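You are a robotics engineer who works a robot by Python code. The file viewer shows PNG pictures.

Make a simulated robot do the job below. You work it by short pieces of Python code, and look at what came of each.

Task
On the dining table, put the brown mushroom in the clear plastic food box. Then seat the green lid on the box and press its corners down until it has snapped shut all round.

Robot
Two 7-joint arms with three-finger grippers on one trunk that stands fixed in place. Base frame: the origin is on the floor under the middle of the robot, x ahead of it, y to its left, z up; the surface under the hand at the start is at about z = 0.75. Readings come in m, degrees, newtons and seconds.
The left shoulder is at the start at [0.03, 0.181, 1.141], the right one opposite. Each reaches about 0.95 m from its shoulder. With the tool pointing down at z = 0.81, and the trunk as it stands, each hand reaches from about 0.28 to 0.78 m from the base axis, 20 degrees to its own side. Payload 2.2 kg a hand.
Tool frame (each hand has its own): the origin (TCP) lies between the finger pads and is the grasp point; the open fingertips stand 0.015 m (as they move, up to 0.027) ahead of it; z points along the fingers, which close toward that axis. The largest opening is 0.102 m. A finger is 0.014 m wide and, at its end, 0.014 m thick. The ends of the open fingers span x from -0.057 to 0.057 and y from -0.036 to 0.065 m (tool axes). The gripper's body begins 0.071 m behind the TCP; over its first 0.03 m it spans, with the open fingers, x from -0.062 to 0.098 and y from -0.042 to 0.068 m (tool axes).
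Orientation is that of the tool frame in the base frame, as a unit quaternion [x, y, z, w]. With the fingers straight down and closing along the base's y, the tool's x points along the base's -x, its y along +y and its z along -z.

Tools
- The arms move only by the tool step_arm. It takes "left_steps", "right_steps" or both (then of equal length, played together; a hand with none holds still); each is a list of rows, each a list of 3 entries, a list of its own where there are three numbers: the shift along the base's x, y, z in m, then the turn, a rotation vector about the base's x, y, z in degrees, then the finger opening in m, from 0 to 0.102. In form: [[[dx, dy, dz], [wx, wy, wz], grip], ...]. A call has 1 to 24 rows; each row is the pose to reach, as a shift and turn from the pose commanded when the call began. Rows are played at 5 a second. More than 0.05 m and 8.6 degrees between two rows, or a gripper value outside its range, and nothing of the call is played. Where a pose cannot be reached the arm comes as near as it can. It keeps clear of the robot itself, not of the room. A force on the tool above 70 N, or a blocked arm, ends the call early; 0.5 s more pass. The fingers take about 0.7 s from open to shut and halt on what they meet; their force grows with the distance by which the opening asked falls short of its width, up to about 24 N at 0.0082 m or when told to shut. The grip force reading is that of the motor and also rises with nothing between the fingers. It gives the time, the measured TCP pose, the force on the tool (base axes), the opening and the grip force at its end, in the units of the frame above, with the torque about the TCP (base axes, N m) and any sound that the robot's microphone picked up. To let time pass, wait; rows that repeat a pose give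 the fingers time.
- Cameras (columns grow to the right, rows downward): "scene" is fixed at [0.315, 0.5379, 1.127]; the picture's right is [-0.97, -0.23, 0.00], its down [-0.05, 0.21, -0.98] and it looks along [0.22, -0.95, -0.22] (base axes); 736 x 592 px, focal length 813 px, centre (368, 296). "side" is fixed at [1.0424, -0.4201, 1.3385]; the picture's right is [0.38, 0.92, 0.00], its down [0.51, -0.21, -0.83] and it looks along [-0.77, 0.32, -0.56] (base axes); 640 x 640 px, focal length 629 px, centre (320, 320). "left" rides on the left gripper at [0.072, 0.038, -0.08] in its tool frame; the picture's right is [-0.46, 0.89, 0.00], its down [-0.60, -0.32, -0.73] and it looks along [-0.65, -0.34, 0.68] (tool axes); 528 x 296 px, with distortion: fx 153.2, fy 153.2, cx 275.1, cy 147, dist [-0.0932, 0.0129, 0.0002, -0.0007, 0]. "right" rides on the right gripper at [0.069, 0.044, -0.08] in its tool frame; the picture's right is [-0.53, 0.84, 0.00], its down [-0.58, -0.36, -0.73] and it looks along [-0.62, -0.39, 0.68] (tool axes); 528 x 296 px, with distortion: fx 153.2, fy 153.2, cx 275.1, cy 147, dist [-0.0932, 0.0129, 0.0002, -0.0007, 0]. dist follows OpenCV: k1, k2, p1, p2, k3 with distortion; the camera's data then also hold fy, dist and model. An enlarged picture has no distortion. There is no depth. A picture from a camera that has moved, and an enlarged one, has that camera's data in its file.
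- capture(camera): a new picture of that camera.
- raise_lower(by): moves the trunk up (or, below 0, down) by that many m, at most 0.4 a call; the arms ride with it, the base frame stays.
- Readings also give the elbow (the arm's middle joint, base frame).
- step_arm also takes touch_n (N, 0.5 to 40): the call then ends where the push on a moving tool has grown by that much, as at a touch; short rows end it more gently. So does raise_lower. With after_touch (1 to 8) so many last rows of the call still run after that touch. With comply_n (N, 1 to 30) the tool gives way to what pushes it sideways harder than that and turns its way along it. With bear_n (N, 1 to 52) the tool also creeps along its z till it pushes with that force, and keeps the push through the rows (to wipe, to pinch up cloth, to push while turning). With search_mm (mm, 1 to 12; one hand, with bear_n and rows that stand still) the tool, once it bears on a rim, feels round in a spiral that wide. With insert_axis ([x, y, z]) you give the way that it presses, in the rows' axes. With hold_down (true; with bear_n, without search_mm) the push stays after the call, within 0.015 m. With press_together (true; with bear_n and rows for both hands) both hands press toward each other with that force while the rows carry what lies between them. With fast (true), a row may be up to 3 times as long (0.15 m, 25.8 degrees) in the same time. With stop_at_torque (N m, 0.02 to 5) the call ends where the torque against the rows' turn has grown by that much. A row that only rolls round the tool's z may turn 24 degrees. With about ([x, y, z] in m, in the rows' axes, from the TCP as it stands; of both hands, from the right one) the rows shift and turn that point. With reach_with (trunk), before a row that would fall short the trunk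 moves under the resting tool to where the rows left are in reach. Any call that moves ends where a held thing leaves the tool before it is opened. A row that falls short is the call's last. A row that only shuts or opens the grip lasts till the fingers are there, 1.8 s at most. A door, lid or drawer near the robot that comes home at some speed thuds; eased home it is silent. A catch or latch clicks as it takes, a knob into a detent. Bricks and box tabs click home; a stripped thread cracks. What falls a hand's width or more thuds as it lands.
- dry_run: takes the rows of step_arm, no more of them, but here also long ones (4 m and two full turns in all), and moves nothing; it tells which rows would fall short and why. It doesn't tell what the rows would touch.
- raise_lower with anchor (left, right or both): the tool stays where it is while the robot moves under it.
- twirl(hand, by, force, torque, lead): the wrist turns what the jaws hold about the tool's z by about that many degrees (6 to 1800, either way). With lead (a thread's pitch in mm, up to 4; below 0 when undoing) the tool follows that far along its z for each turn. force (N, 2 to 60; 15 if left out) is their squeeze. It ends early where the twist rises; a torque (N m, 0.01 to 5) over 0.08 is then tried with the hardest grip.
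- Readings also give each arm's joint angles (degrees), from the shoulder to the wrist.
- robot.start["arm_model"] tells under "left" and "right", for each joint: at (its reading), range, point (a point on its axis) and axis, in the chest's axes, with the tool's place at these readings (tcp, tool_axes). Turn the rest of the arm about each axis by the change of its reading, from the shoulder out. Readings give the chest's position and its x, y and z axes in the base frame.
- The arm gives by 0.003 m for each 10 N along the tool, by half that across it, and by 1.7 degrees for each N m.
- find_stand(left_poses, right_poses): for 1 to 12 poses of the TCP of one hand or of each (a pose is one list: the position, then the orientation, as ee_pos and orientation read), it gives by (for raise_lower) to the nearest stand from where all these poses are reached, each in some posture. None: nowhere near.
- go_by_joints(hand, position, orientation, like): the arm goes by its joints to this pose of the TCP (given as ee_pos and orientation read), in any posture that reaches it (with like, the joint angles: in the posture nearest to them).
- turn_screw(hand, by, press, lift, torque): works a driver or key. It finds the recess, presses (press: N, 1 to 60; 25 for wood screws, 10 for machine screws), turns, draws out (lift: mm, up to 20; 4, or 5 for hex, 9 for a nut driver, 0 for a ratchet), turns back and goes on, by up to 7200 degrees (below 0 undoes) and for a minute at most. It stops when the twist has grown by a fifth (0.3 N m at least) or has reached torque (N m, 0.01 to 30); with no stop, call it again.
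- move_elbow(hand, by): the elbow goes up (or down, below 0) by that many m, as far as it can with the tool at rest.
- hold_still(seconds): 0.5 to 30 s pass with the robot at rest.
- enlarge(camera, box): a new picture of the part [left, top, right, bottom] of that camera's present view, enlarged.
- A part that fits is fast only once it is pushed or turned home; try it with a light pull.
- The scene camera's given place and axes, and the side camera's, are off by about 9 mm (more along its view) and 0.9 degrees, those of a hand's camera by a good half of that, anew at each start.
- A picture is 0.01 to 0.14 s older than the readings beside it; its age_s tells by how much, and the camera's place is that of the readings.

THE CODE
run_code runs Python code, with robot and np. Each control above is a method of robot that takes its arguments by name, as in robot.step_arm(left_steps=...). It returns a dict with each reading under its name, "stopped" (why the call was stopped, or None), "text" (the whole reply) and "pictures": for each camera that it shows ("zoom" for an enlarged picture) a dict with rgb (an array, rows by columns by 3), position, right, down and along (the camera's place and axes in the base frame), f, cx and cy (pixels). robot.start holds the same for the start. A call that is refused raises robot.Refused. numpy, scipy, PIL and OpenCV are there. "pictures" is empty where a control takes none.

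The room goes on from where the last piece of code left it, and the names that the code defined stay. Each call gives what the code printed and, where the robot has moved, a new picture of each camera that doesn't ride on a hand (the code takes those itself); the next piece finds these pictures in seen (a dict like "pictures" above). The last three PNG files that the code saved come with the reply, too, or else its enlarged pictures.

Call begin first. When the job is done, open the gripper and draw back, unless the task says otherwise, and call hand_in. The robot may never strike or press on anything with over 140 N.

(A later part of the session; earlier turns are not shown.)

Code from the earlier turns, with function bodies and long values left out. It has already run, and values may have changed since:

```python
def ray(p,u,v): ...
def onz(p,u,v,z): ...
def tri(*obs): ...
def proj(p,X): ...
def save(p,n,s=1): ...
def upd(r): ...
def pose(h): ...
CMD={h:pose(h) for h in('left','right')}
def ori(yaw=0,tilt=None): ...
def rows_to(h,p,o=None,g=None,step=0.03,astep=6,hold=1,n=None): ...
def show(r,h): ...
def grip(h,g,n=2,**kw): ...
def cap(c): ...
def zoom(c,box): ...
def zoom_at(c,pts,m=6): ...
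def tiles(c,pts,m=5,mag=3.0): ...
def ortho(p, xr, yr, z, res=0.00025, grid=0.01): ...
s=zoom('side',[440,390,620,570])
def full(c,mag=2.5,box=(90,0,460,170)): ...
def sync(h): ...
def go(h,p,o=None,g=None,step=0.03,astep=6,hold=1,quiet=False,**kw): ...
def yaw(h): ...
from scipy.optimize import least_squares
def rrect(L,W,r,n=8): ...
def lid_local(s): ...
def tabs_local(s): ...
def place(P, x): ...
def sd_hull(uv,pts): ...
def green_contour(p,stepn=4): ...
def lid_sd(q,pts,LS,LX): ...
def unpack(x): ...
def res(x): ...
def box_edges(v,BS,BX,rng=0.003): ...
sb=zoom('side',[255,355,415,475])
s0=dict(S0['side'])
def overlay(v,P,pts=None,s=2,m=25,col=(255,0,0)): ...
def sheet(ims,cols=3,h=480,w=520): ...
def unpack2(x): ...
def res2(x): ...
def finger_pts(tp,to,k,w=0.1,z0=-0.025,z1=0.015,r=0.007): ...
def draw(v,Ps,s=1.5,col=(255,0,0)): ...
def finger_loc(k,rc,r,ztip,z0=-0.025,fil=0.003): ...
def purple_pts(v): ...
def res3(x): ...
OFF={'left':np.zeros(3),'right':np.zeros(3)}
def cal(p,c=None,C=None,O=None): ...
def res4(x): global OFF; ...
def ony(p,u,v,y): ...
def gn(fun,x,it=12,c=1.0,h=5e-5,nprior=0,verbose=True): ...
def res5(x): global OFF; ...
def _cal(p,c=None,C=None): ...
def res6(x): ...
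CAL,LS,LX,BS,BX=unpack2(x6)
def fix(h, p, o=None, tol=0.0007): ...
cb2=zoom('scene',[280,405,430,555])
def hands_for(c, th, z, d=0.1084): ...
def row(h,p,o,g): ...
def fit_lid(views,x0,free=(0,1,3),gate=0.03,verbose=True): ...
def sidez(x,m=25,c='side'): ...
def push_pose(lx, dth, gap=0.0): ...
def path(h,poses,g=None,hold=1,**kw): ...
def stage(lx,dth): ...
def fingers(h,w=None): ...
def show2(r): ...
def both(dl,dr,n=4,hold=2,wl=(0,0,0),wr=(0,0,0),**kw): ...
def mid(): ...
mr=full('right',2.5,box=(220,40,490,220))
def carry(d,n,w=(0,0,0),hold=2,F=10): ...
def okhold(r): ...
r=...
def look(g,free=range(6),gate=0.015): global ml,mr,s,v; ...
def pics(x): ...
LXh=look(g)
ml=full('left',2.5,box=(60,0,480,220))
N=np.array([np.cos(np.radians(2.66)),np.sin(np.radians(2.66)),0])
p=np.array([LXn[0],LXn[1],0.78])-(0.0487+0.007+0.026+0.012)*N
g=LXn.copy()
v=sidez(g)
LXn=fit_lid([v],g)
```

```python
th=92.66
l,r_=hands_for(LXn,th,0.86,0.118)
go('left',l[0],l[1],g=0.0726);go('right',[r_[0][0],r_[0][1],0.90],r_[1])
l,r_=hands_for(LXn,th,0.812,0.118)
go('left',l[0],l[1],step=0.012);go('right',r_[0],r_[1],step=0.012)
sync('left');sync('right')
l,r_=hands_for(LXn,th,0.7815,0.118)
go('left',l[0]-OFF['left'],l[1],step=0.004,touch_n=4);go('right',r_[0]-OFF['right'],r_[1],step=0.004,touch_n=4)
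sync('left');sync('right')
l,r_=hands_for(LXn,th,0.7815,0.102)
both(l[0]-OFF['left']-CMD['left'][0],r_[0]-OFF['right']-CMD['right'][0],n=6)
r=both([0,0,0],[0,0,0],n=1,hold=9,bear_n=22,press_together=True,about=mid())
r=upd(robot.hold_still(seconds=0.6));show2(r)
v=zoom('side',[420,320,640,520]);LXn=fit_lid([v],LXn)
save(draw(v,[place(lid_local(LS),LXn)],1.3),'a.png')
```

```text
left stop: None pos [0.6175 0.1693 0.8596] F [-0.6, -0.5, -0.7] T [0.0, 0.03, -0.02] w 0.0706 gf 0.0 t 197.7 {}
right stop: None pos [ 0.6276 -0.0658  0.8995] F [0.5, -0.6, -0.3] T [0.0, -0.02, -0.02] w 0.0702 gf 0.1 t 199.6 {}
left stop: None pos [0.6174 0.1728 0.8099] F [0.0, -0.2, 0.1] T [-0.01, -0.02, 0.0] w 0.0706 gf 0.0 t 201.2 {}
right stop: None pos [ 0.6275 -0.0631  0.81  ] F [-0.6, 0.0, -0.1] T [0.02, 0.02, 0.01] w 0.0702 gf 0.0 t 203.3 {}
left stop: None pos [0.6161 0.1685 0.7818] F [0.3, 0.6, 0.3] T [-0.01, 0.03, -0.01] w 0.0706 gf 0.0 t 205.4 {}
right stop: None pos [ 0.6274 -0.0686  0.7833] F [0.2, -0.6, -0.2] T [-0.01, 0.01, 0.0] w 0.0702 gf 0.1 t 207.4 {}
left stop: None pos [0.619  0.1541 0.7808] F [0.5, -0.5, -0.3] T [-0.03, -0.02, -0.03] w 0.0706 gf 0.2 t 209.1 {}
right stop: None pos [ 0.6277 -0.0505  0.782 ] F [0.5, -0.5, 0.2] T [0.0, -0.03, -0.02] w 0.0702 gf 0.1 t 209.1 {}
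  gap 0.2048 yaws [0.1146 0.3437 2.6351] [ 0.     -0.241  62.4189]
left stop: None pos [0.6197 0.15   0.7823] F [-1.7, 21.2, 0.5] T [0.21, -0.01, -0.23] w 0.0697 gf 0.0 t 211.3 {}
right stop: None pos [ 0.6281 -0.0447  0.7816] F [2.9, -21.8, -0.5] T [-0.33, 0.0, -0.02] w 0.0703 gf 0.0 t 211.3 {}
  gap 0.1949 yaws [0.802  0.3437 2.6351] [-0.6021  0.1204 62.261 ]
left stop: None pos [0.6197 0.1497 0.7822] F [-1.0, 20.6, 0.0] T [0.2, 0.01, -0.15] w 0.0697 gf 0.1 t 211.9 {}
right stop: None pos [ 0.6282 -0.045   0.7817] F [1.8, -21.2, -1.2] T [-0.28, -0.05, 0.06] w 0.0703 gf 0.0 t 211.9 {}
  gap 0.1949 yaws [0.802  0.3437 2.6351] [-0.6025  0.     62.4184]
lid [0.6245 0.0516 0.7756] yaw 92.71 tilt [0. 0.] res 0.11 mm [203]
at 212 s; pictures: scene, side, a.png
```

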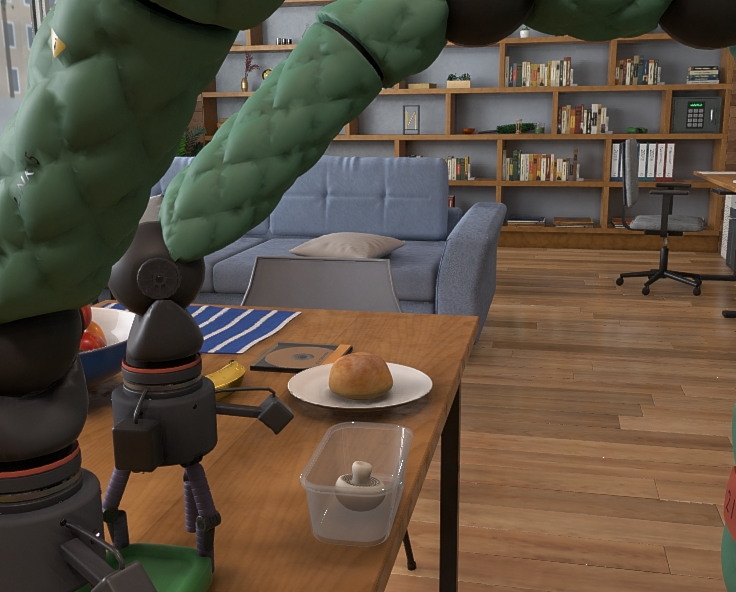

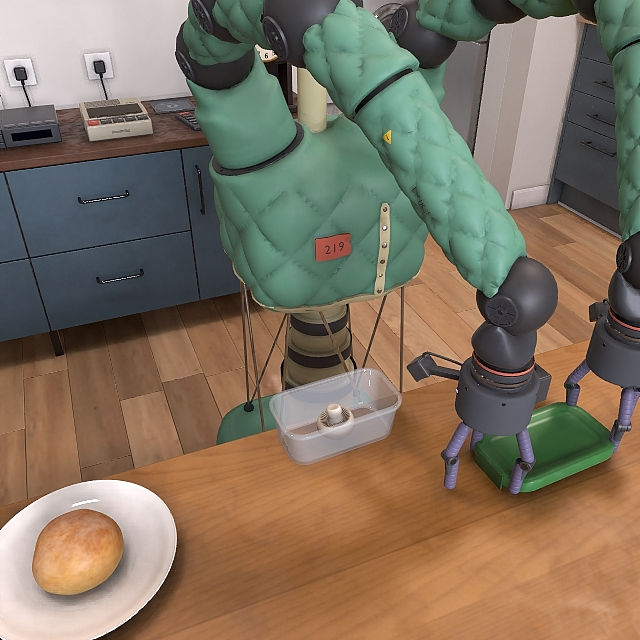

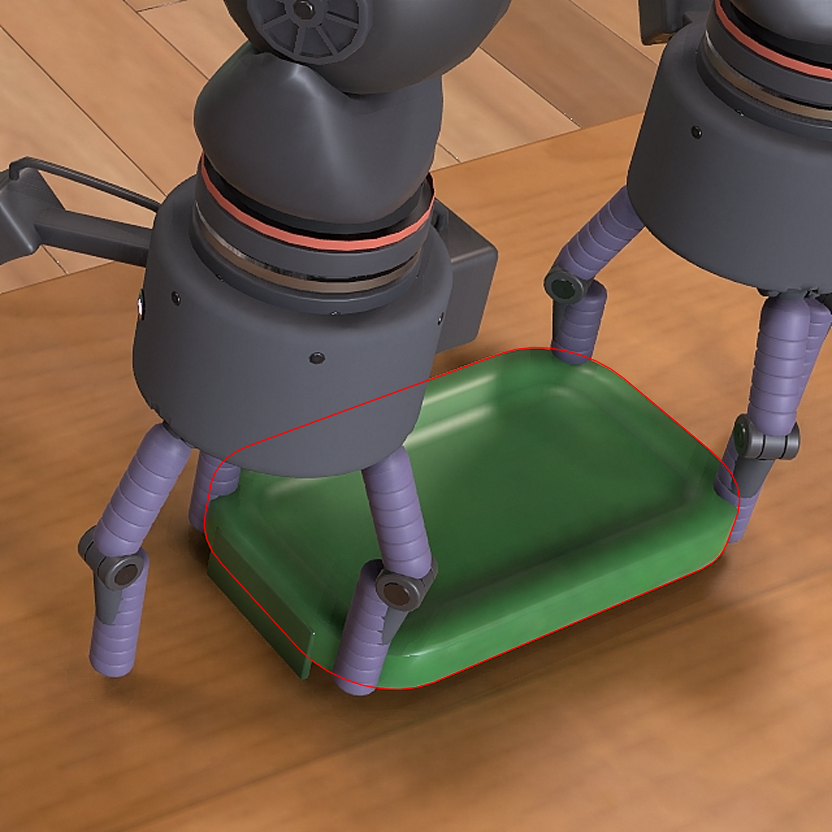

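```python
def lid_guess():
    c=(pose('left')[0]+pose('right')[0])/2;d=pose('left')[0]-pose('right')[0]
    return np.r_[c+LREL,np.arctan2(d[1],d[0]),0,0]
LREL=LXn[:3]-(pose('left')[0]+pose('right')[0])/2;print(LREL)
def check():
    g=lid_guess();v=sidez(g);ml=full('left',2,box=(60,40,330,200));mr=full('right',2,box=(220,40,490,200))
    x=fit_lid([v,ml,mr],g,free=range(6),gate=0.012);print('   off guess',x[:3]-g[:3]);return x,v
r=carry([0,0,0.004],3,F=22)
for i in range(2):
    r=carry([0,-0.04,0],14,F=22);x,v=check()
    if not okhold(r): break
if okhold(r):
    r=both([0,-0.04,0],[0,-0.04,0],n=14);x,v=check()
save(draw(v,[place(lid_local(LS),x)],1),'a.png')
```

```text
[ 0.0005 -0.0008 -0.0063]
left stop: None pos [0.619  0.1489 0.7853] F [-1.9, 22.1, -0.1] T [0.21, 0.05, -0.13] w 0.0697 gf 0.2 t 213.1 {}
right stop: None pos [ 0.6268 -0.046   0.786 ] F [1.4, -22.4, -0.2] T [-0.2, -0.05, 0.0] w 0.0703 gf 0.1 t 213.1 {}
  gap 0.1951 yaws [0.802  0.3437 2.6351] [-0.723   0.     62.4182]
left stop: None pos [0.6199 0.1076 0.7857] F [-2.6, 21.3, -0.4] T [0.22, -0.03, -0.15] w 0.0697 gf 0.0 t 216.6 {}
right stop: None pos [ 0.628  -0.0858  0.7863] F [1.7, -21.1, -0.4] T [-0.29, -0.03, 0.0] w 0.0703 gf 0.1 t 216.6 {}
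  gap 0.1936 yaws [0.9166 0.2291 2.406 ] [-0.7226  0.1204 62.2608]
lid [0.6237 0.0115 0.7792] yaw 92.39 tilt [-0.28  0.45] res 0.38 mm [240, 142, 146]
   off guess [-0.0007  0.0014 -0.0004]
left stop: None pos [0.619  0.0678 0.7863] F [-0.3, 23.6, 0.1] T [0.19, 0.03, -0.09] w 0.0697 gf 0.1 t 220.3 {}
right stop: None pos [ 0.6281 -0.1266  0.7869] F [1.2, -21.9, -0.3] T [-0.28, -0.03, 0.11] w 0.0703 gf 0.0 t 220.3 {}
  gap 0.1946 yaws [0.802  0.2291 2.5206] [-0.723   0.1205 62.4182]
lid [ 0.6244 -0.0296  0.7801] yaw 93.01 tilt [-0.75  0.36] res 0.23 mm [249, 143, 127]
   off guess [ 0.0003  0.0006 -0.0001]
left stop: None pos [0.6189 0.0276 0.7841] F [-0.2, 22.9, 0.0] T [0.22, 0.01, 0.02] w 0.0697 gf 0.1 t 223.8 {}
right stop: None pos [ 0.6287 -0.1663  0.7873] F [1.0, -22.3, -0.4] T [-0.26, -0.04, 0.11] w 0.0703 gf 0.1 t 223.8 {}
  gap 0.1942 yaws [0.9166 0.2291 2.6351] [-0.6029  0.     62.5759]
lid [ 0.6237 -0.0691  0.7792] yaw 93.04 tilt [-0.6   0.09] res 0.17 mm [245, 154, 149]
   off guess [-0.0006  0.0011 -0.0001]
at 224 s; pictures: scene, side, a.png
```

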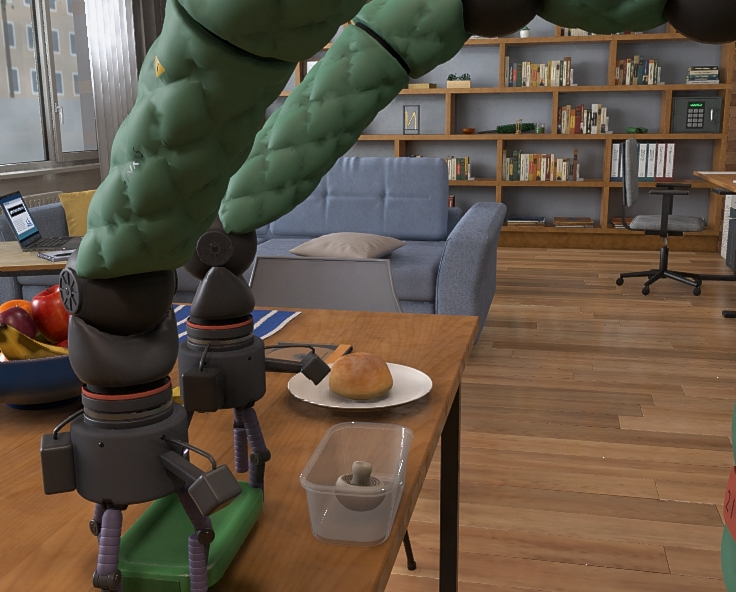

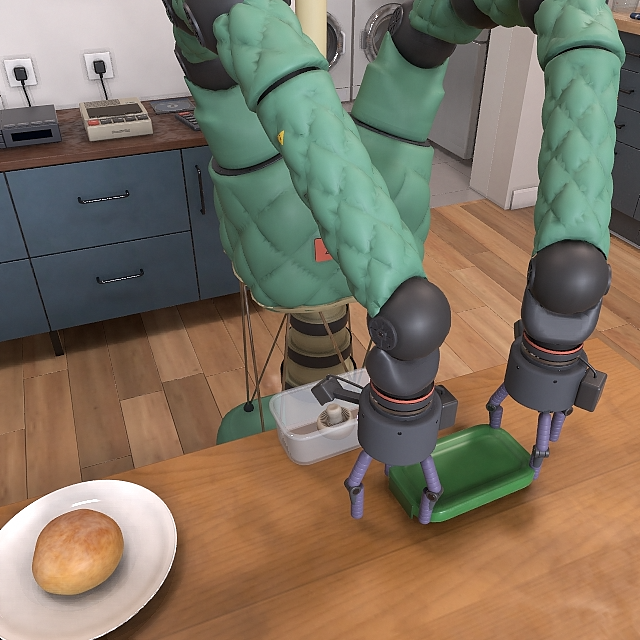

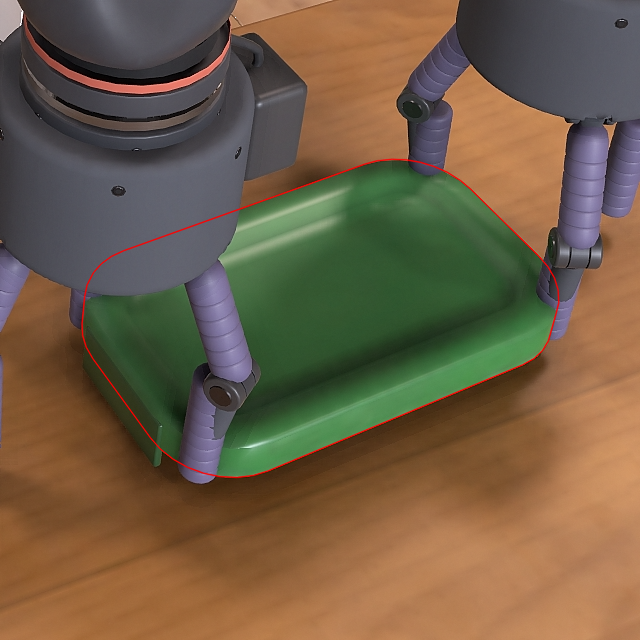

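```python
for i in range(3):
    r=carry([0,-0.036,0.0007],13,F=22)
    if not okhold(r): break
x,v=check()
if okhold(r) and x[2]>0.778:
    for i in range(2):
        r=carry([0,0,(0.856-x[2])/2],13,F=22)
        if not okhold(r): break
    x,v=check()
save(draw(v,[place(lid_local(LS),x)],1),'a.png')
```

```text
left stop: None pos [ 0.6188 -0.0079  0.7861] F [-1.1, 20.8, -0.5] T [0.24, 0.01, -0.04] w 0.07 gf 0.1 t 226.9 {}
right stop: None pos [ 0.6262 -0.2034  0.787 ] F [-0.1, -21.4, 0.5] T [-0.24, 0.04, 0.13] w 0.0703 gf 0.0 t 226.9 {}
  gap 0.1956 yaws [1.0311 0.4583 2.6351] [-0.7234  0.1206 62.5757]
left stop: None pos [ 0.6184 -0.0447  0.7861] F [0.6, 21.6, 0.0] T [0.27, -0.06, -0.01] w 0.07 gf 0.1 t 230.1 {}
right stop: None pos [ 0.628  -0.2385  0.7891] F [0.4, -21.3, 0.9] T [-0.3, 0.06, 0.16] w 0.0703 gf 0.1 t 230.1 {}
  gap 0.1941 yaws [0.9165 0.3437 2.8641] [-0.7232  0.2411 62.6735]
left stop: None pos [ 0.6193 -0.0808  0.7866] F [-0.1, 22.0, 0.5] T [0.21, -0.08, -0.01] w 0.07 gf 0.0 t 233.3 {}
right stop: None pos [ 0.6278 -0.2746  0.7906] F [0.0, -21.2, -0.2] T [-0.34, 0.03, 0.15] w 0.07 gf 0.0 t 233.3 {}
  gap 0.1940 yaws [0.9165 0.3437 2.8641] [-0.8437  0.2411 62.6733]
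lid [ 0.6242 -0.1791  0.7816] yaw 93.03 tilt [-1.3   0.16] res 0.31 mm [243, 152, 153]
   off guess [ 0.0002 -0.0006 -0.0007]
left stop: None pos [ 0.619  -0.0802  0.823 ] F [-0.9, 22.0, -0.3] T [0.2, -0.02, -0.02] w 0.07 gf 0.1 t 236.7 {}
right stop: None pos [ 0.6287 -0.2761  0.8271] F [0.6, -22.0, -1.1] T [-0.3, 0.0, 0.16] w 0.07 gf 0.1 t 236.7 {}
  gap 0.1962 yaws [0.9165 0.3437 2.8641] [-0.9642  0.1205 62.673 ]
left stop: None pos [ 0.6191 -0.0813  0.8604] F [-1.7, 21.9, 0.2] T [0.18, -0.04, -0.05] w 0.07 gf 0.0 t 239.8 {}
right stop: None pos [ 0.6279 -0.275   0.864 ] F [0.3, -22.1, -0.7] T [-0.29, 0.06, 0.11] w 0.07 gf 0.1 t 239.8 {}
  gap 0.1939 yaws [1.0311 0.4583 2.406 ] [-0.9642  0.1205 62.673 ]
lid [ 0.6237 -0.1781  0.8553] yaw 92.70 tilt [-0.96 -0.02] res 0.23 mm [240, 129, 153]
   off guess [-0.0003  0.0008 -0.0006]
at 240 s; pictures: scene, side, a.png
```

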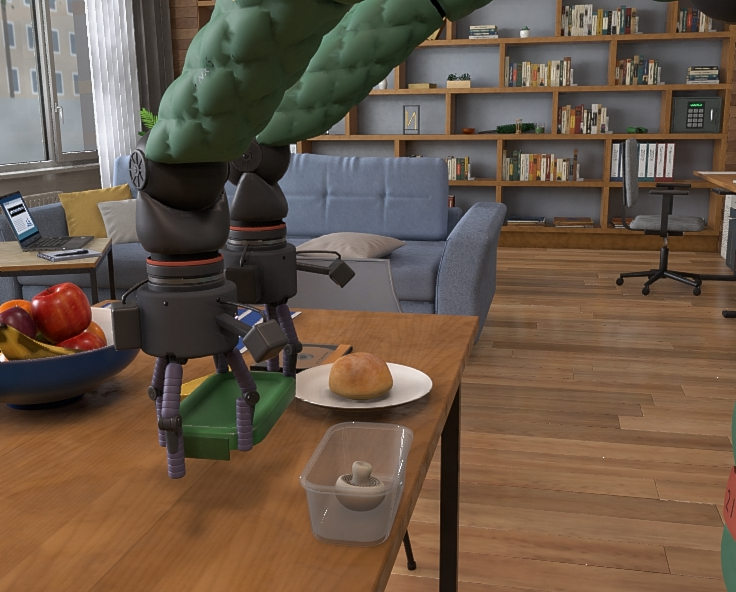

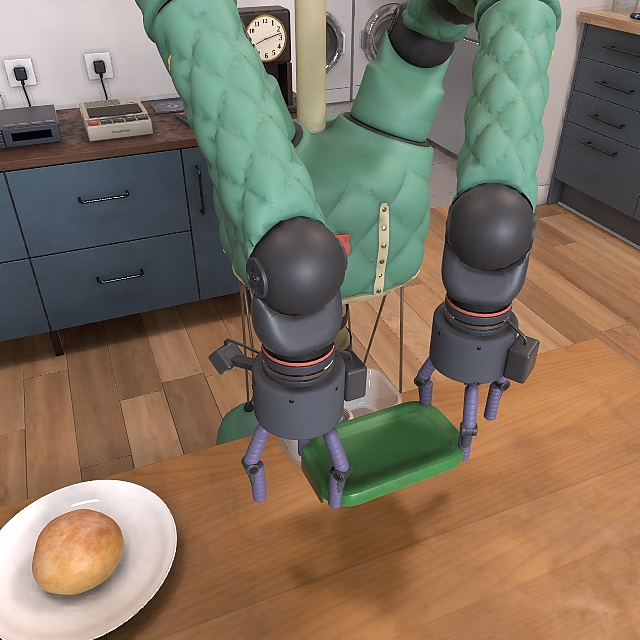

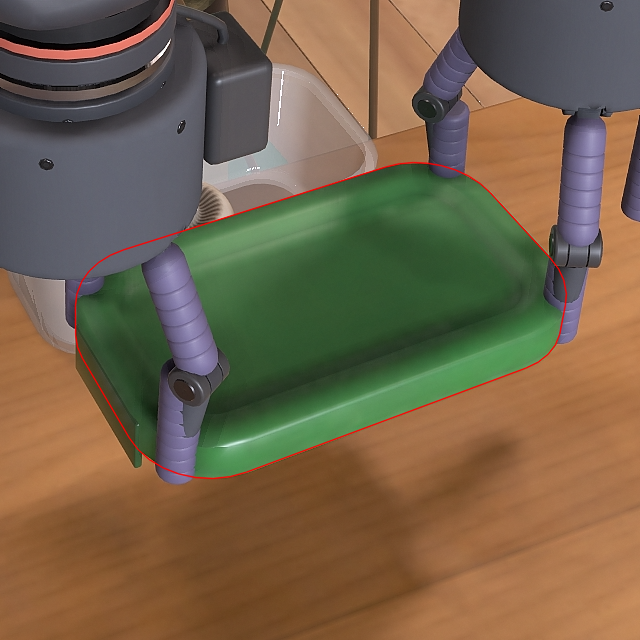

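```python
d=np.array([BX[0]-x[0],BX[1]-x[1],0])
for i in range(3):
    r=carry(d/3+[0,0,-0.002],15,w=(0.33,0,0),F=22)
    if not okhold(r): break
LXh=look(lid_guess());pics(LXh);print(LXh[:4]-BX)
```

```text
left stop: None pos [ 0.5749 -0.0806  0.8598] F [0.6, 21.7, -0.8] T [0.19, -0.03, 0.04] w 0.07 gf 0.1 t 243.4 {}
right stop: None pos [ 0.5845 -0.275   0.8619] F [0.1, -21.1, 0.2] T [-0.28, 0.03, 0.14] w 0.07 gf 0.1 t 243.4 {}
  gap 0.1946 yaws [0.9165 0.4583 2.8641] [-0.603   0.     62.8314]
left stop: None pos [ 0.5315 -0.0797  0.8576] F [-0.1, 22.1, 0.0] T [0.21, 0.05, 0.09] w 0.07 gf 0.0 t 247.0 {}
right stop: None pos [ 0.5422 -0.2738  0.858 ] F [-1.5, -22.0, -0.5] T [-0.26, -0.1, 0.2] w 0.07 gf 0.1 t 247.0 {}
  gap 0.1944 yaws [1.3747 0.3437 2.864 ] [-0.4822 -0.1206 62.9294]
left stop: None pos [ 0.487  -0.0788  0.8558] F [0.7, 21.4, 0.3] T [0.22, 0.03, 0.11] w 0.07 gf 0.1 t 250.6 {}
right stop: None pos [ 0.4982 -0.2738  0.857 ] F [-0.6, -22.2, -1.3] T [-0.27, 0.02, 0.27] w 0.07 gf 0.1 t 250.6 {}
  gap 0.1953 yaws [1.72   0.344  3.3253] [ 0.1206 -0.3617 63.1848]
lid [ 0.4929 -0.1775  0.8496] yaw 93.60 tilt [0.16 0.56] res 0.38 mm [176, 126, 120, 151]
[-0.0011 -0.0008  0.0397  0.0162]
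at 251 s; pictures: scene, side, a.png, b.png
```

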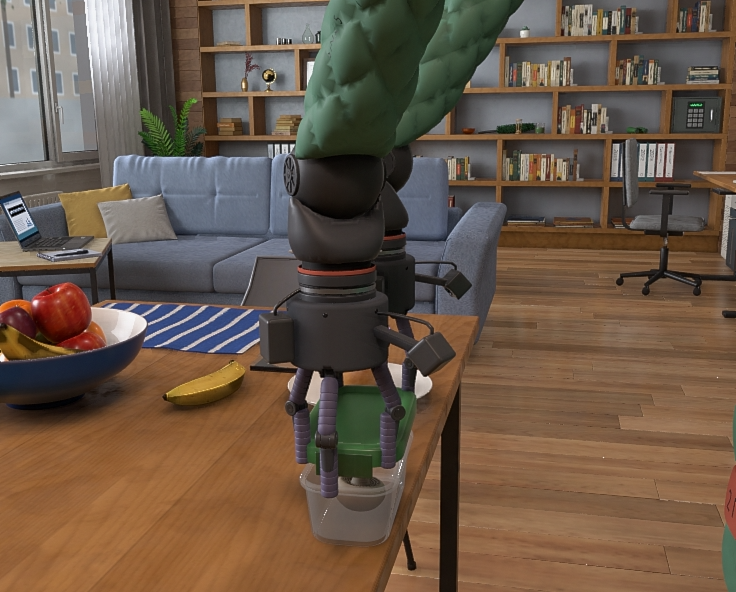

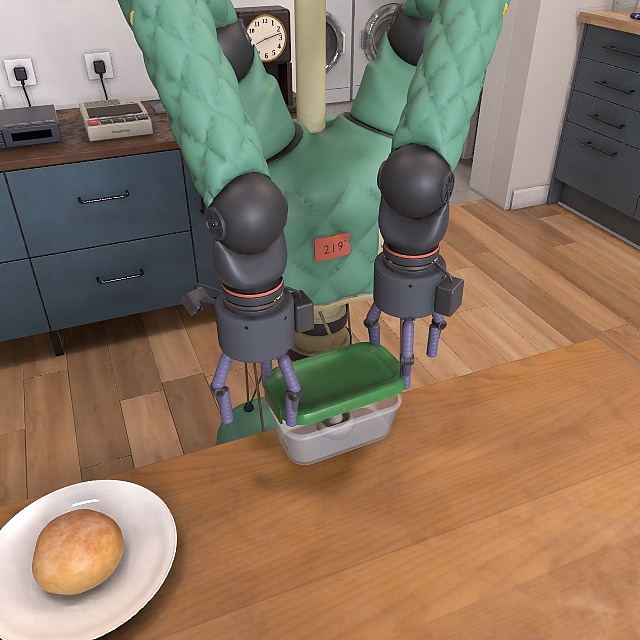

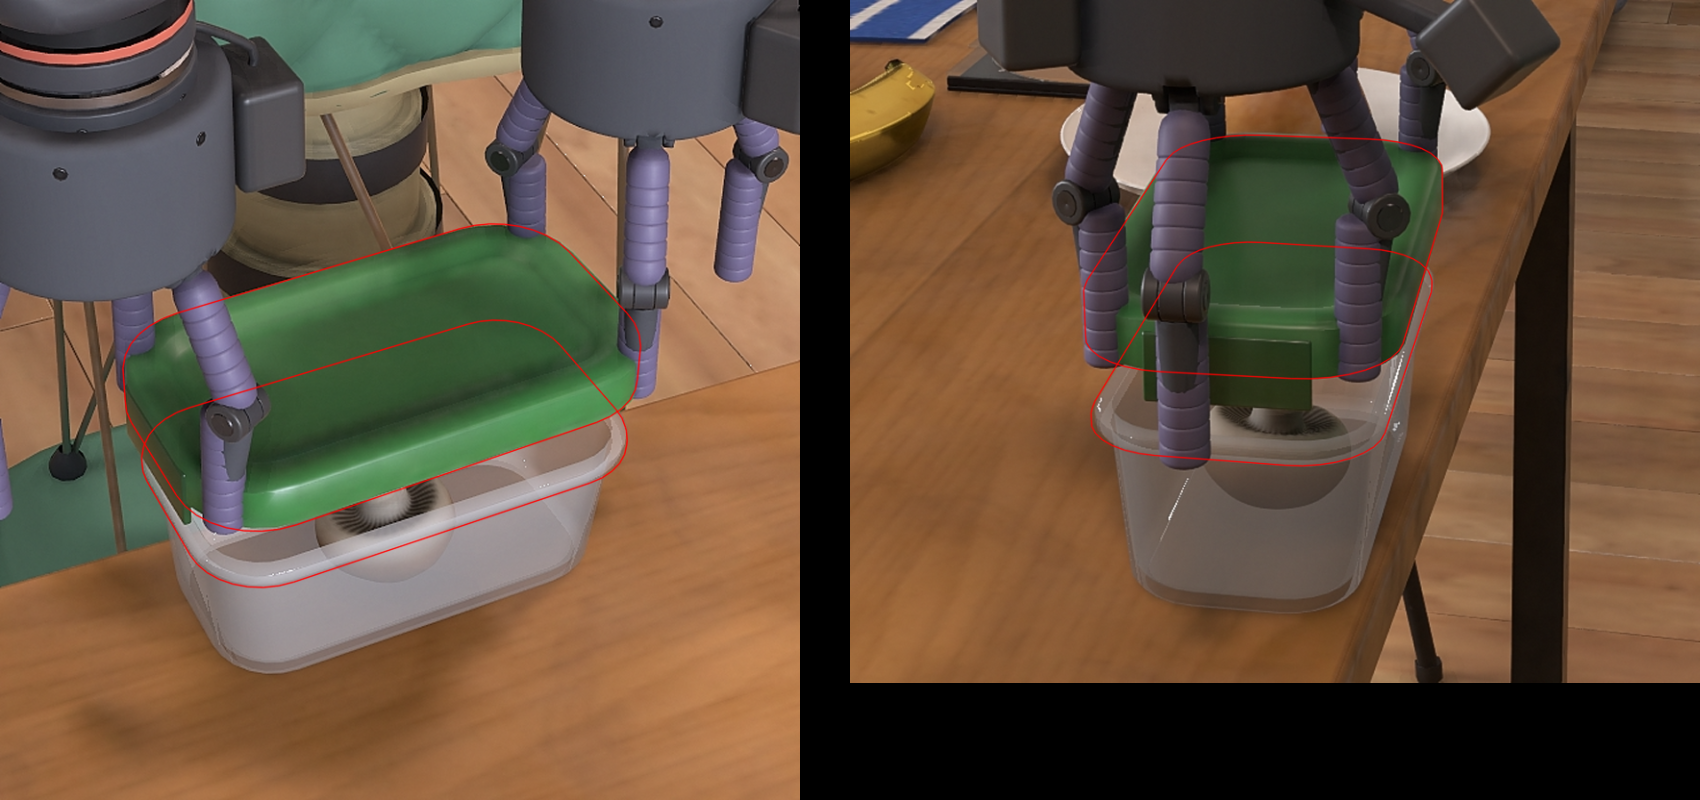

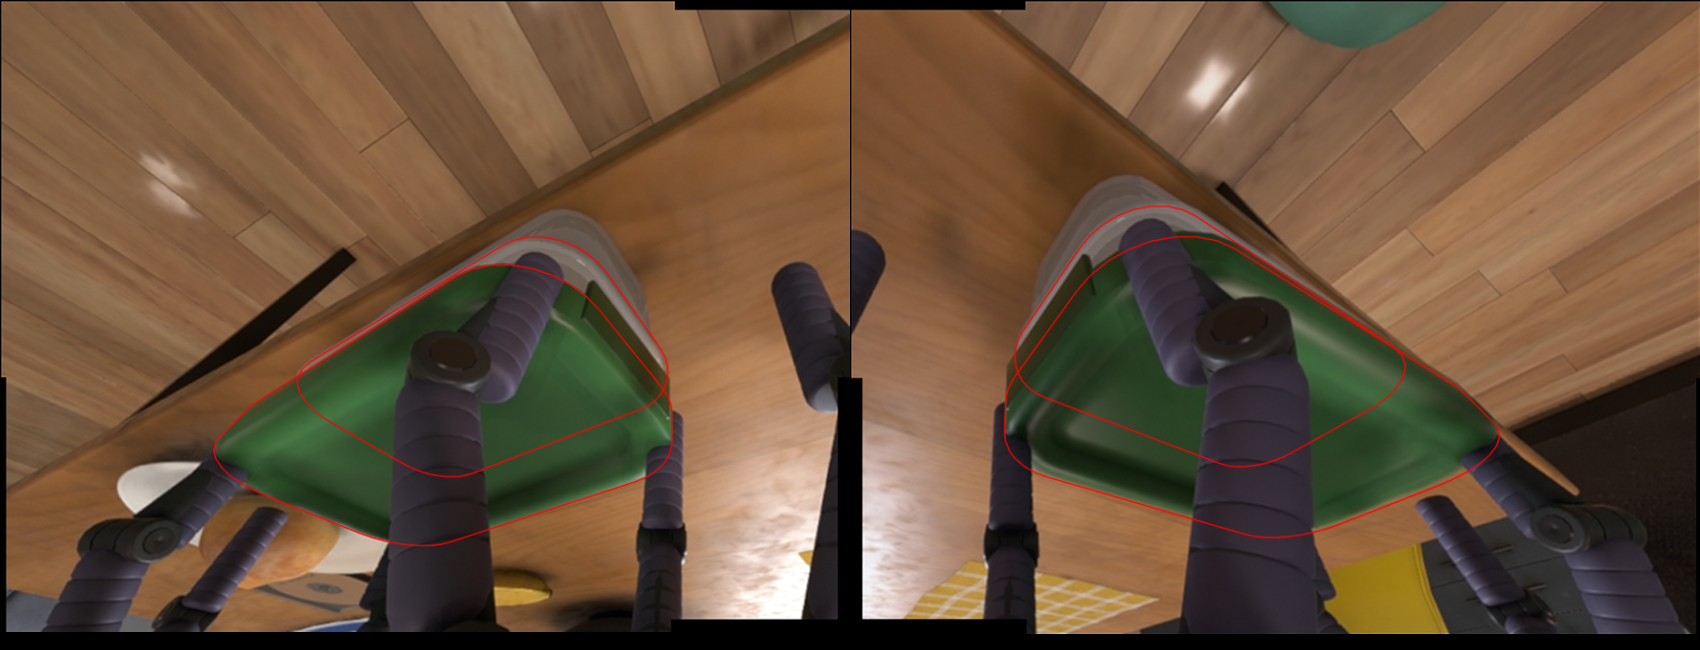

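```python
def fit_box(views,x0,free=(0,1,3),rng=0.0025):
    x=x0.copy();free=list(free)
    for it in range(2):
        O=[(cal(a),box_edges(a,BS,x,rng)) for a in views];O=[(q,p) for q,p in O if len(p)>5]
        def fn(y):
            z=x.copy();z[free]=y;return np.concatenate([sd_hull(proj(q,place(lid_local(BS),z)),p)/q['f']*np.linalg.norm(z[:3]-q['position'])*1000 for q,p in O])
        f=least_squares(fn,x[free],loss='cauchy',f_scale=0.4,x_scale=0.003);x[free]=f.x
    print('box',x[:3],'yaw %.2f'%np.degrees(x[3]),'res %.2f'%np.median(np.abs(f.fun)),[len(p) for q,p in O]);return x
BXf=fit_box([sb,cb2],BX)
xf=fit_lid([v,s],LXh,free=range(6),gate=0.006);xh=fit_lid([ml,mr],LXh,free=range(6),gate=0.006)
r=carry([0.001,0.0008,-0.009],6,w=(0,-0.3,-0.8),F=22)
LXh=look(lid_guess());pics(LXh);print(LXh[:4]-BX)
xf=fit_lid([v,s],LXh,free=range(6),gate=0.006);print(xf[:4]-BXf)
```

```text
box [ 0.4934 -0.1763  0.8099] yaw 92.69 res 0.12 [37, 100]
lid [ 0.4932 -0.1772  0.8501] yaw 93.60 tilt [0.18 0.34] res 0.18 mm [175, 126]
lid [ 0.4933 -0.1781  0.8488] yaw 93.30 tilt [-0.02  0.39] res 0.30 mm [120, 151]
left stop: None pos [ 0.4896 -0.079   0.8481] F [0.9, 23.0, 0.1] T [0.27, 0.09, 0.17] w 0.07 gf 0.2 t 252.6 {}
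right stop: None pos [ 0.4983 -0.2727  0.8464] F [-1.1, -21.7, 1.0] T [-0.22, -0.07, 0.28] w 0.07 gf 0.0 t 252.6 {}
  gap 0.1939 yaws [2.2912 0.2291 2.4057] [-0.1204 -0.3613 62.2614]
lid [ 0.4939 -0.1762  0.8412] yaw 92.58 tilt [0.26 0.1 ] res 0.34 mm [206, 100, 105, 161]
[-0.0001  0.0005  0.0313 -0.0016]
lid [ 0.4937 -0.1761  0.8412] yaw 92.72 tilt [0.19 0.13] res 0.15 mm [206, 100]
[0.0003 0.0002 0.0313 0.0006]
at 253 s; pictures: scene, side, a.png, b.png
```

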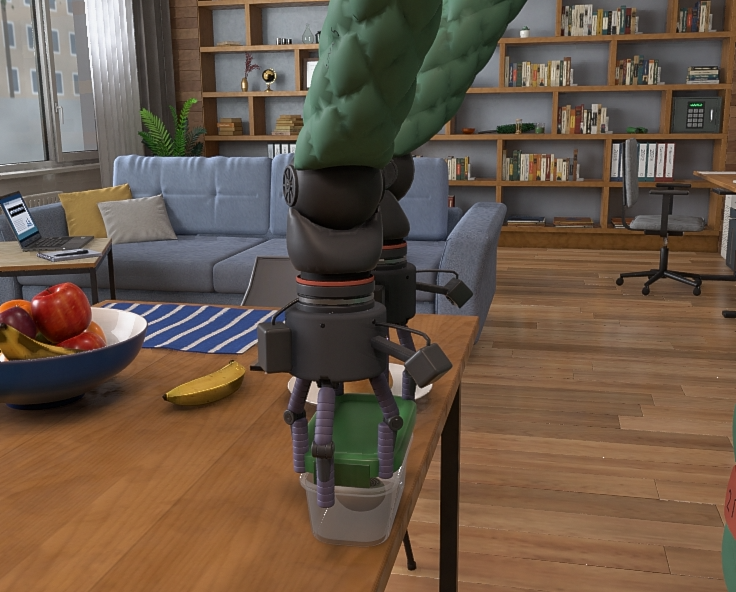

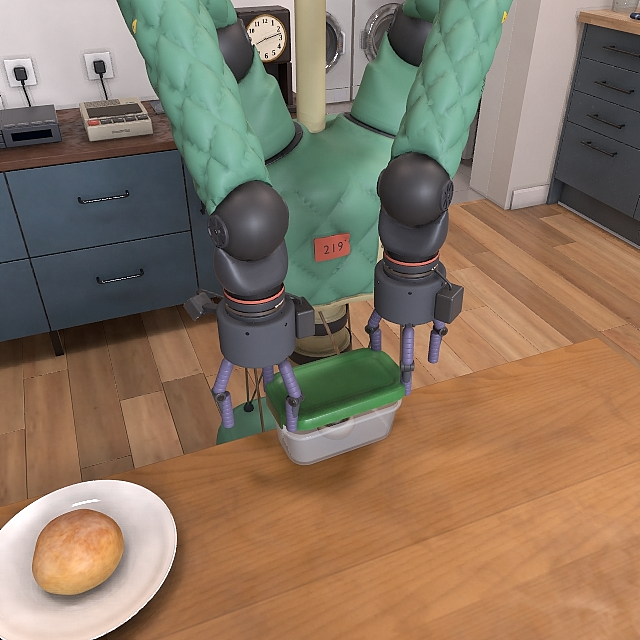

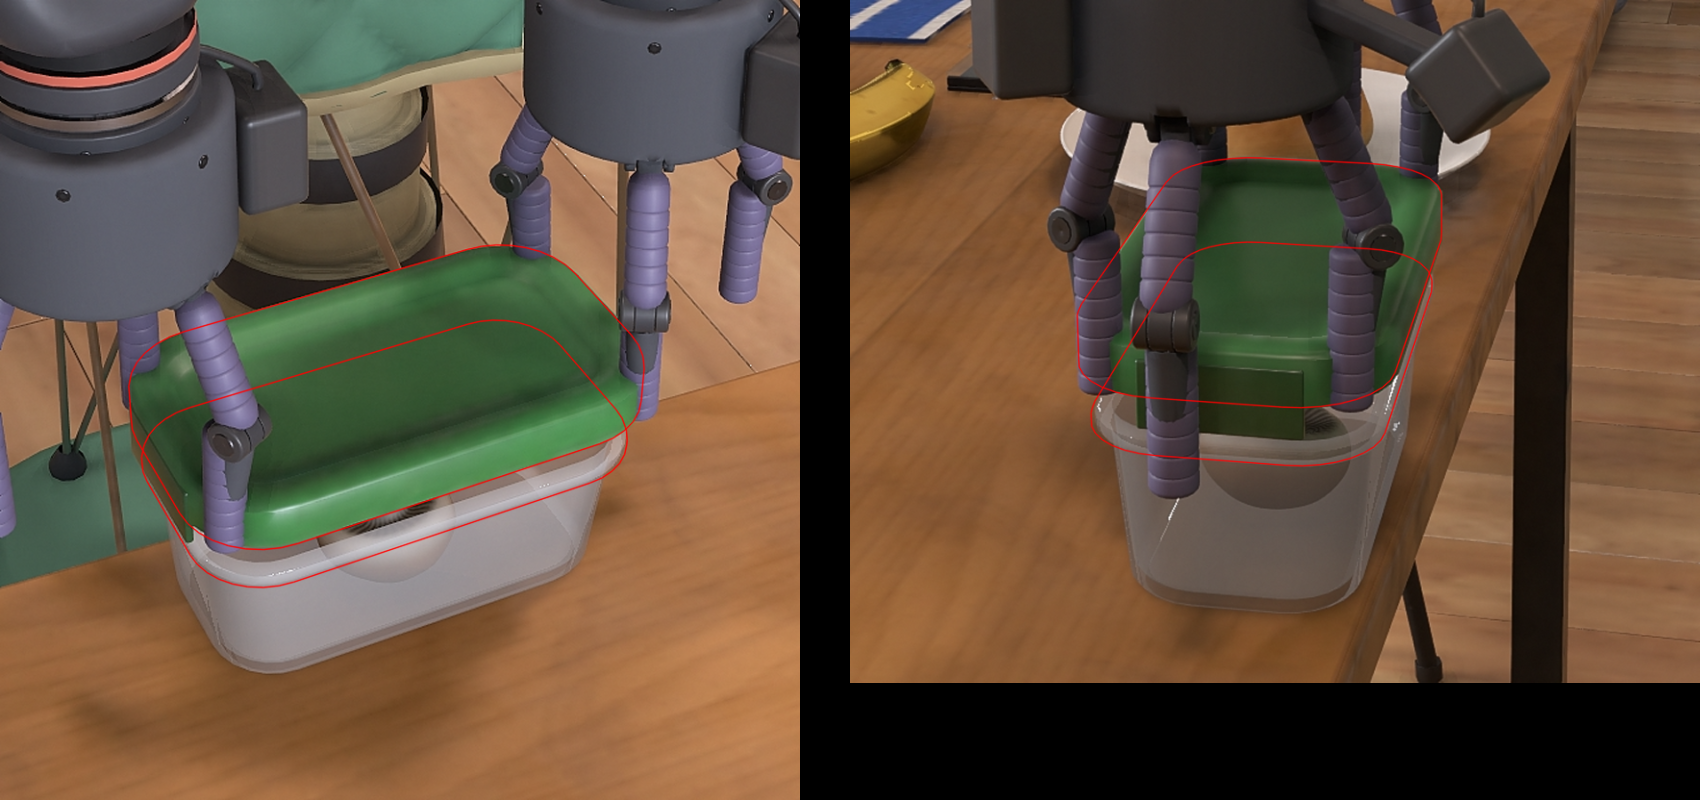

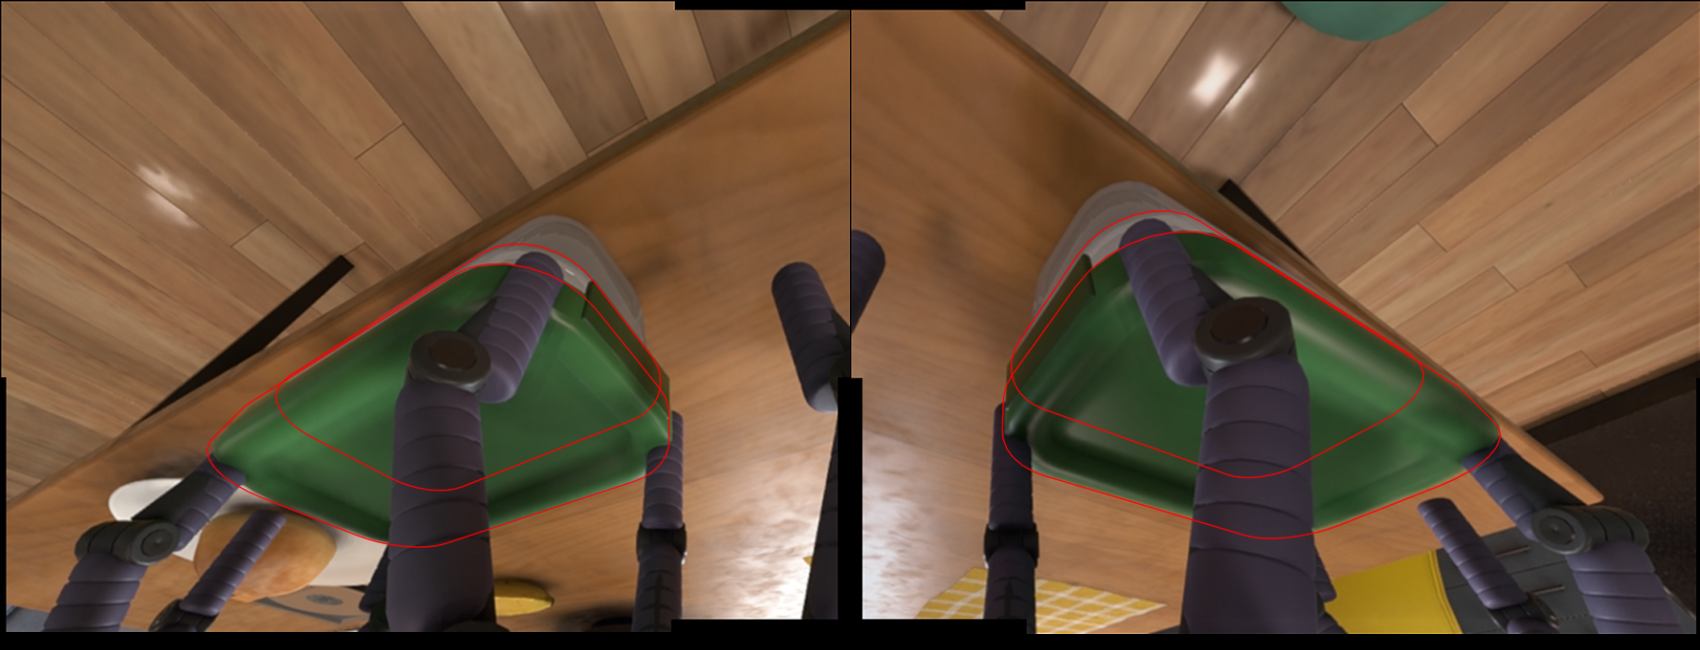

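```python
def sink(d):
    r=upd(robot.raise_lower(by=-d));sync('left');sync('right')
    print(r['stopped'],r.get('heard'),'z %.4f %.4f'%(r['left_ee_pos'][2],r['right_ee_pos'][2]),r['left_force'],r['right_force']);return r
for i in range(4):
    r=sink(0.003)
    if r['left_force'][2]+r['right_force'][2]>3.5 or r['stopped']: break
LXh=look(lid_guess());pics(LXh);print(LXh[:4]-BX)
xf=fit_lid([v,s],LXh,free=range(6),gate=0.006);print(xf[:4]-BXf)
```

```text
None None z 0.8439 0.8445 [0.6, 19.9, -0.2] [-1.0, -21.0, -1.5]
None None z 0.8417 0.8416 [0.4, 21.7, 0.5] [-0.3, -21.2, -0.6]
None None z 0.8390 0.8381 [0.4, 19.7, -0.9] [-0.3, -19.7, -1.5]
None None z 0.8361 0.8349 [1.2, 21.3, 0.5] [-1.0, -20.7, -0.4]
lid [ 0.494  -0.1767  0.8293] yaw 92.59 tilt [ 0.28 -0.07] res 0.30 mm [137, 119, 151, 179]
[-0.0001 -0.      0.0194 -0.0014]
lid [ 0.4944 -0.1768  0.8292] yaw 92.26 tilt [0.65 0.38] res 0.18 mm [137, 119]
[ 0.001  -0.0004  0.0193 -0.0074]
at 255 s; pictures: scene, side, a.png, b.png
```

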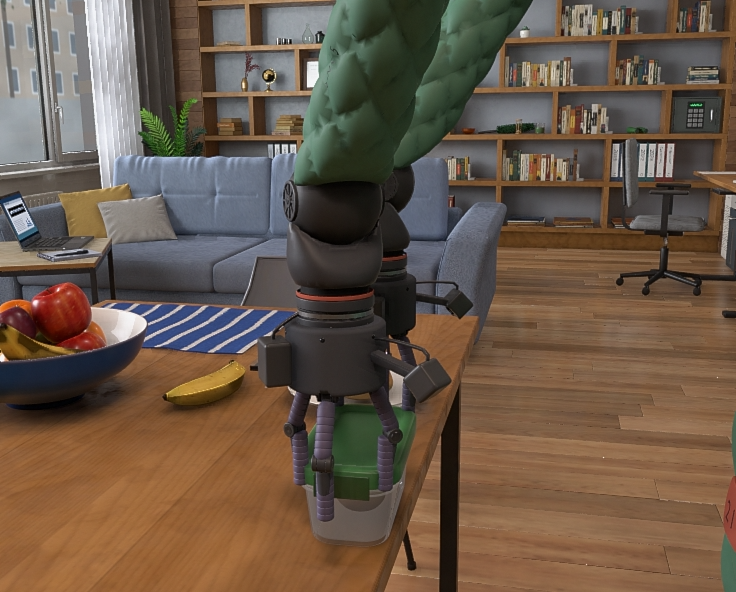

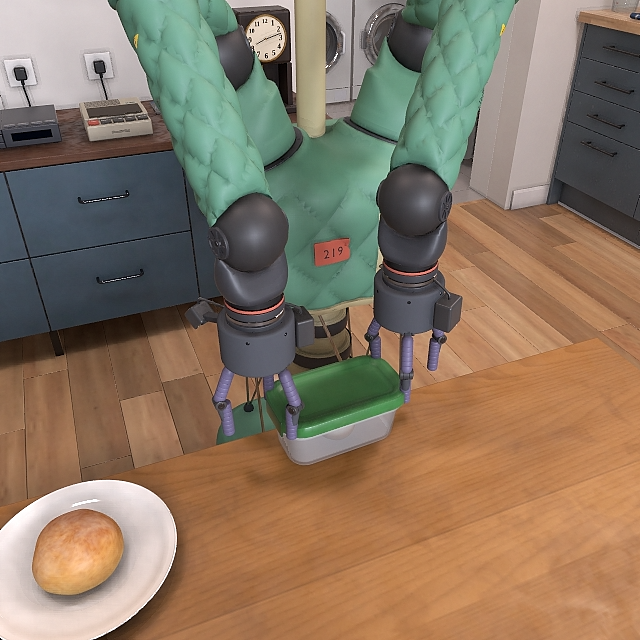

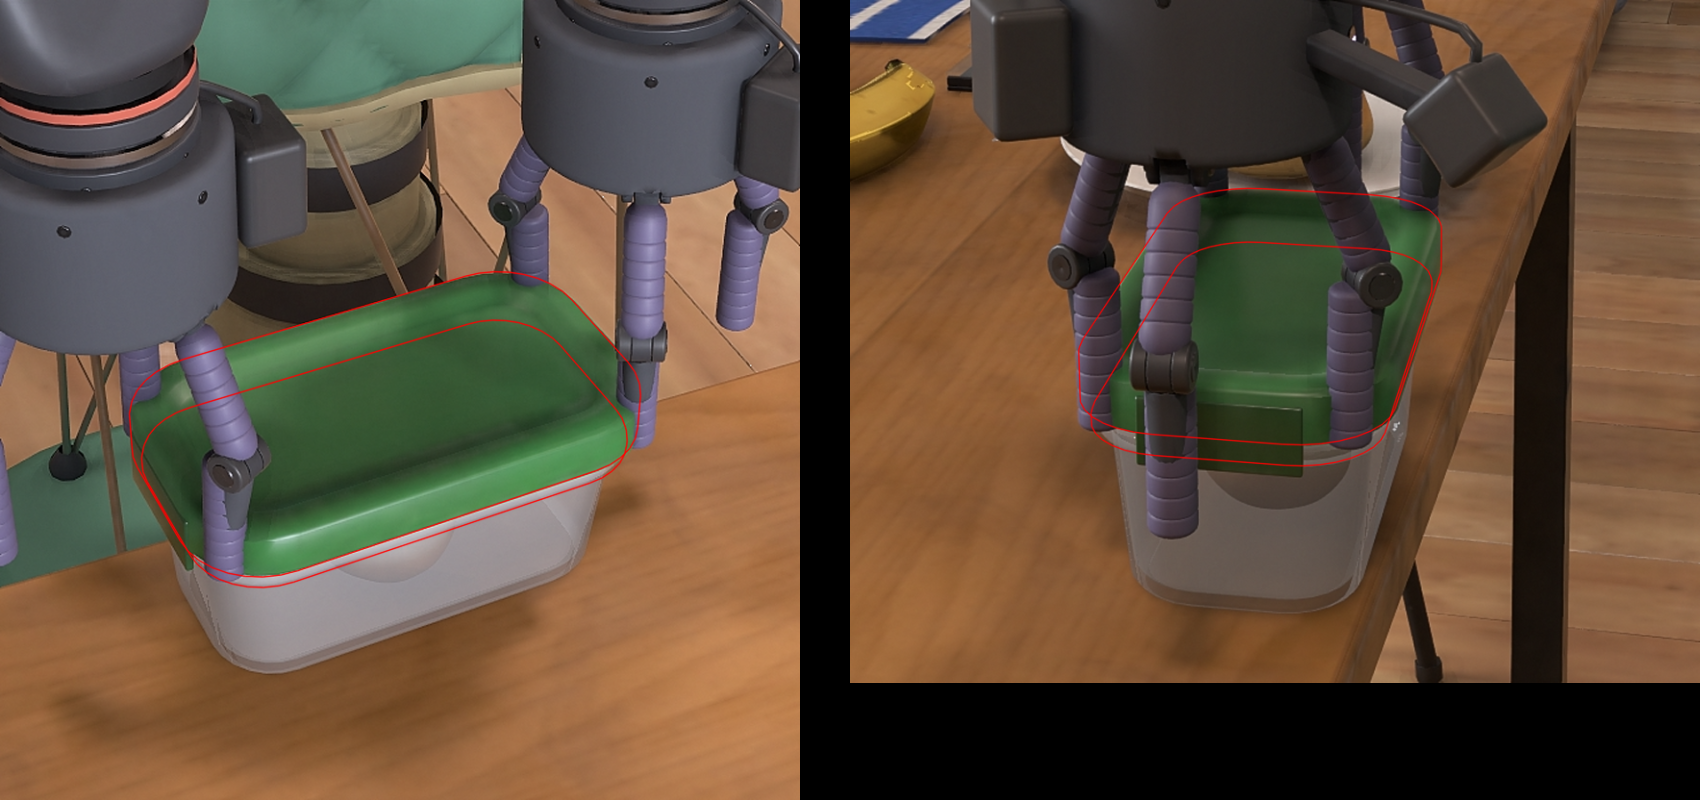

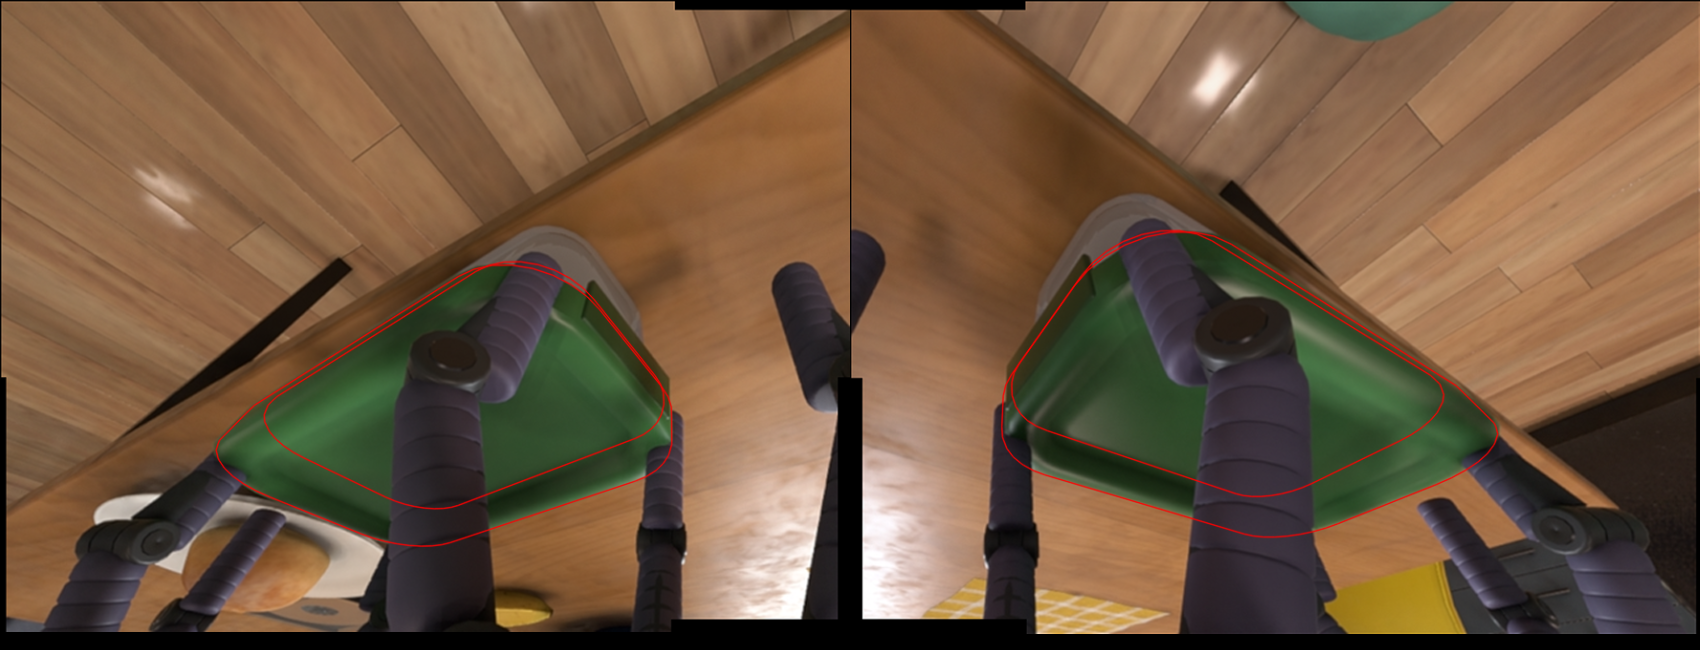

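```python
for i in range(8):
    r=sink(0.002)
    if r['left_force'][2]+r['right_force'][2]>3.5 or r['stopped']: break
LXh=look(lid_guess());pics(LXh);print(LXh[:4]-BX)
xf=fit_lid([v,s],LXh,free=range(6),gate=0.006);print(xf[:4]-BXf)
```

```text
None None z 0.8342 0.8331 [0.8, 22.5, 0.2] [-0.9, -21.4, 0.3]
None None z 0.8338 0.8327 [-0.3, 20.7, 3.5] [0.5, -19.8, 2.3]
lid [ 0.4948 -0.1763  0.8263] yaw 92.70 tilt [0.61 0.49] res 0.44 mm [136, 105, 173, 180]
[0.0008 0.0003 0.0164 0.0004]
lid [ 0.4946 -0.1766  0.8268] yaw 92.51 tilt [0.29 0.02] res 0.21 mm [137, 105]
[ 0.0012 -0.0003  0.0169 -0.0031]
at 257 s; pictures: scene, side, a.png, b.png
```

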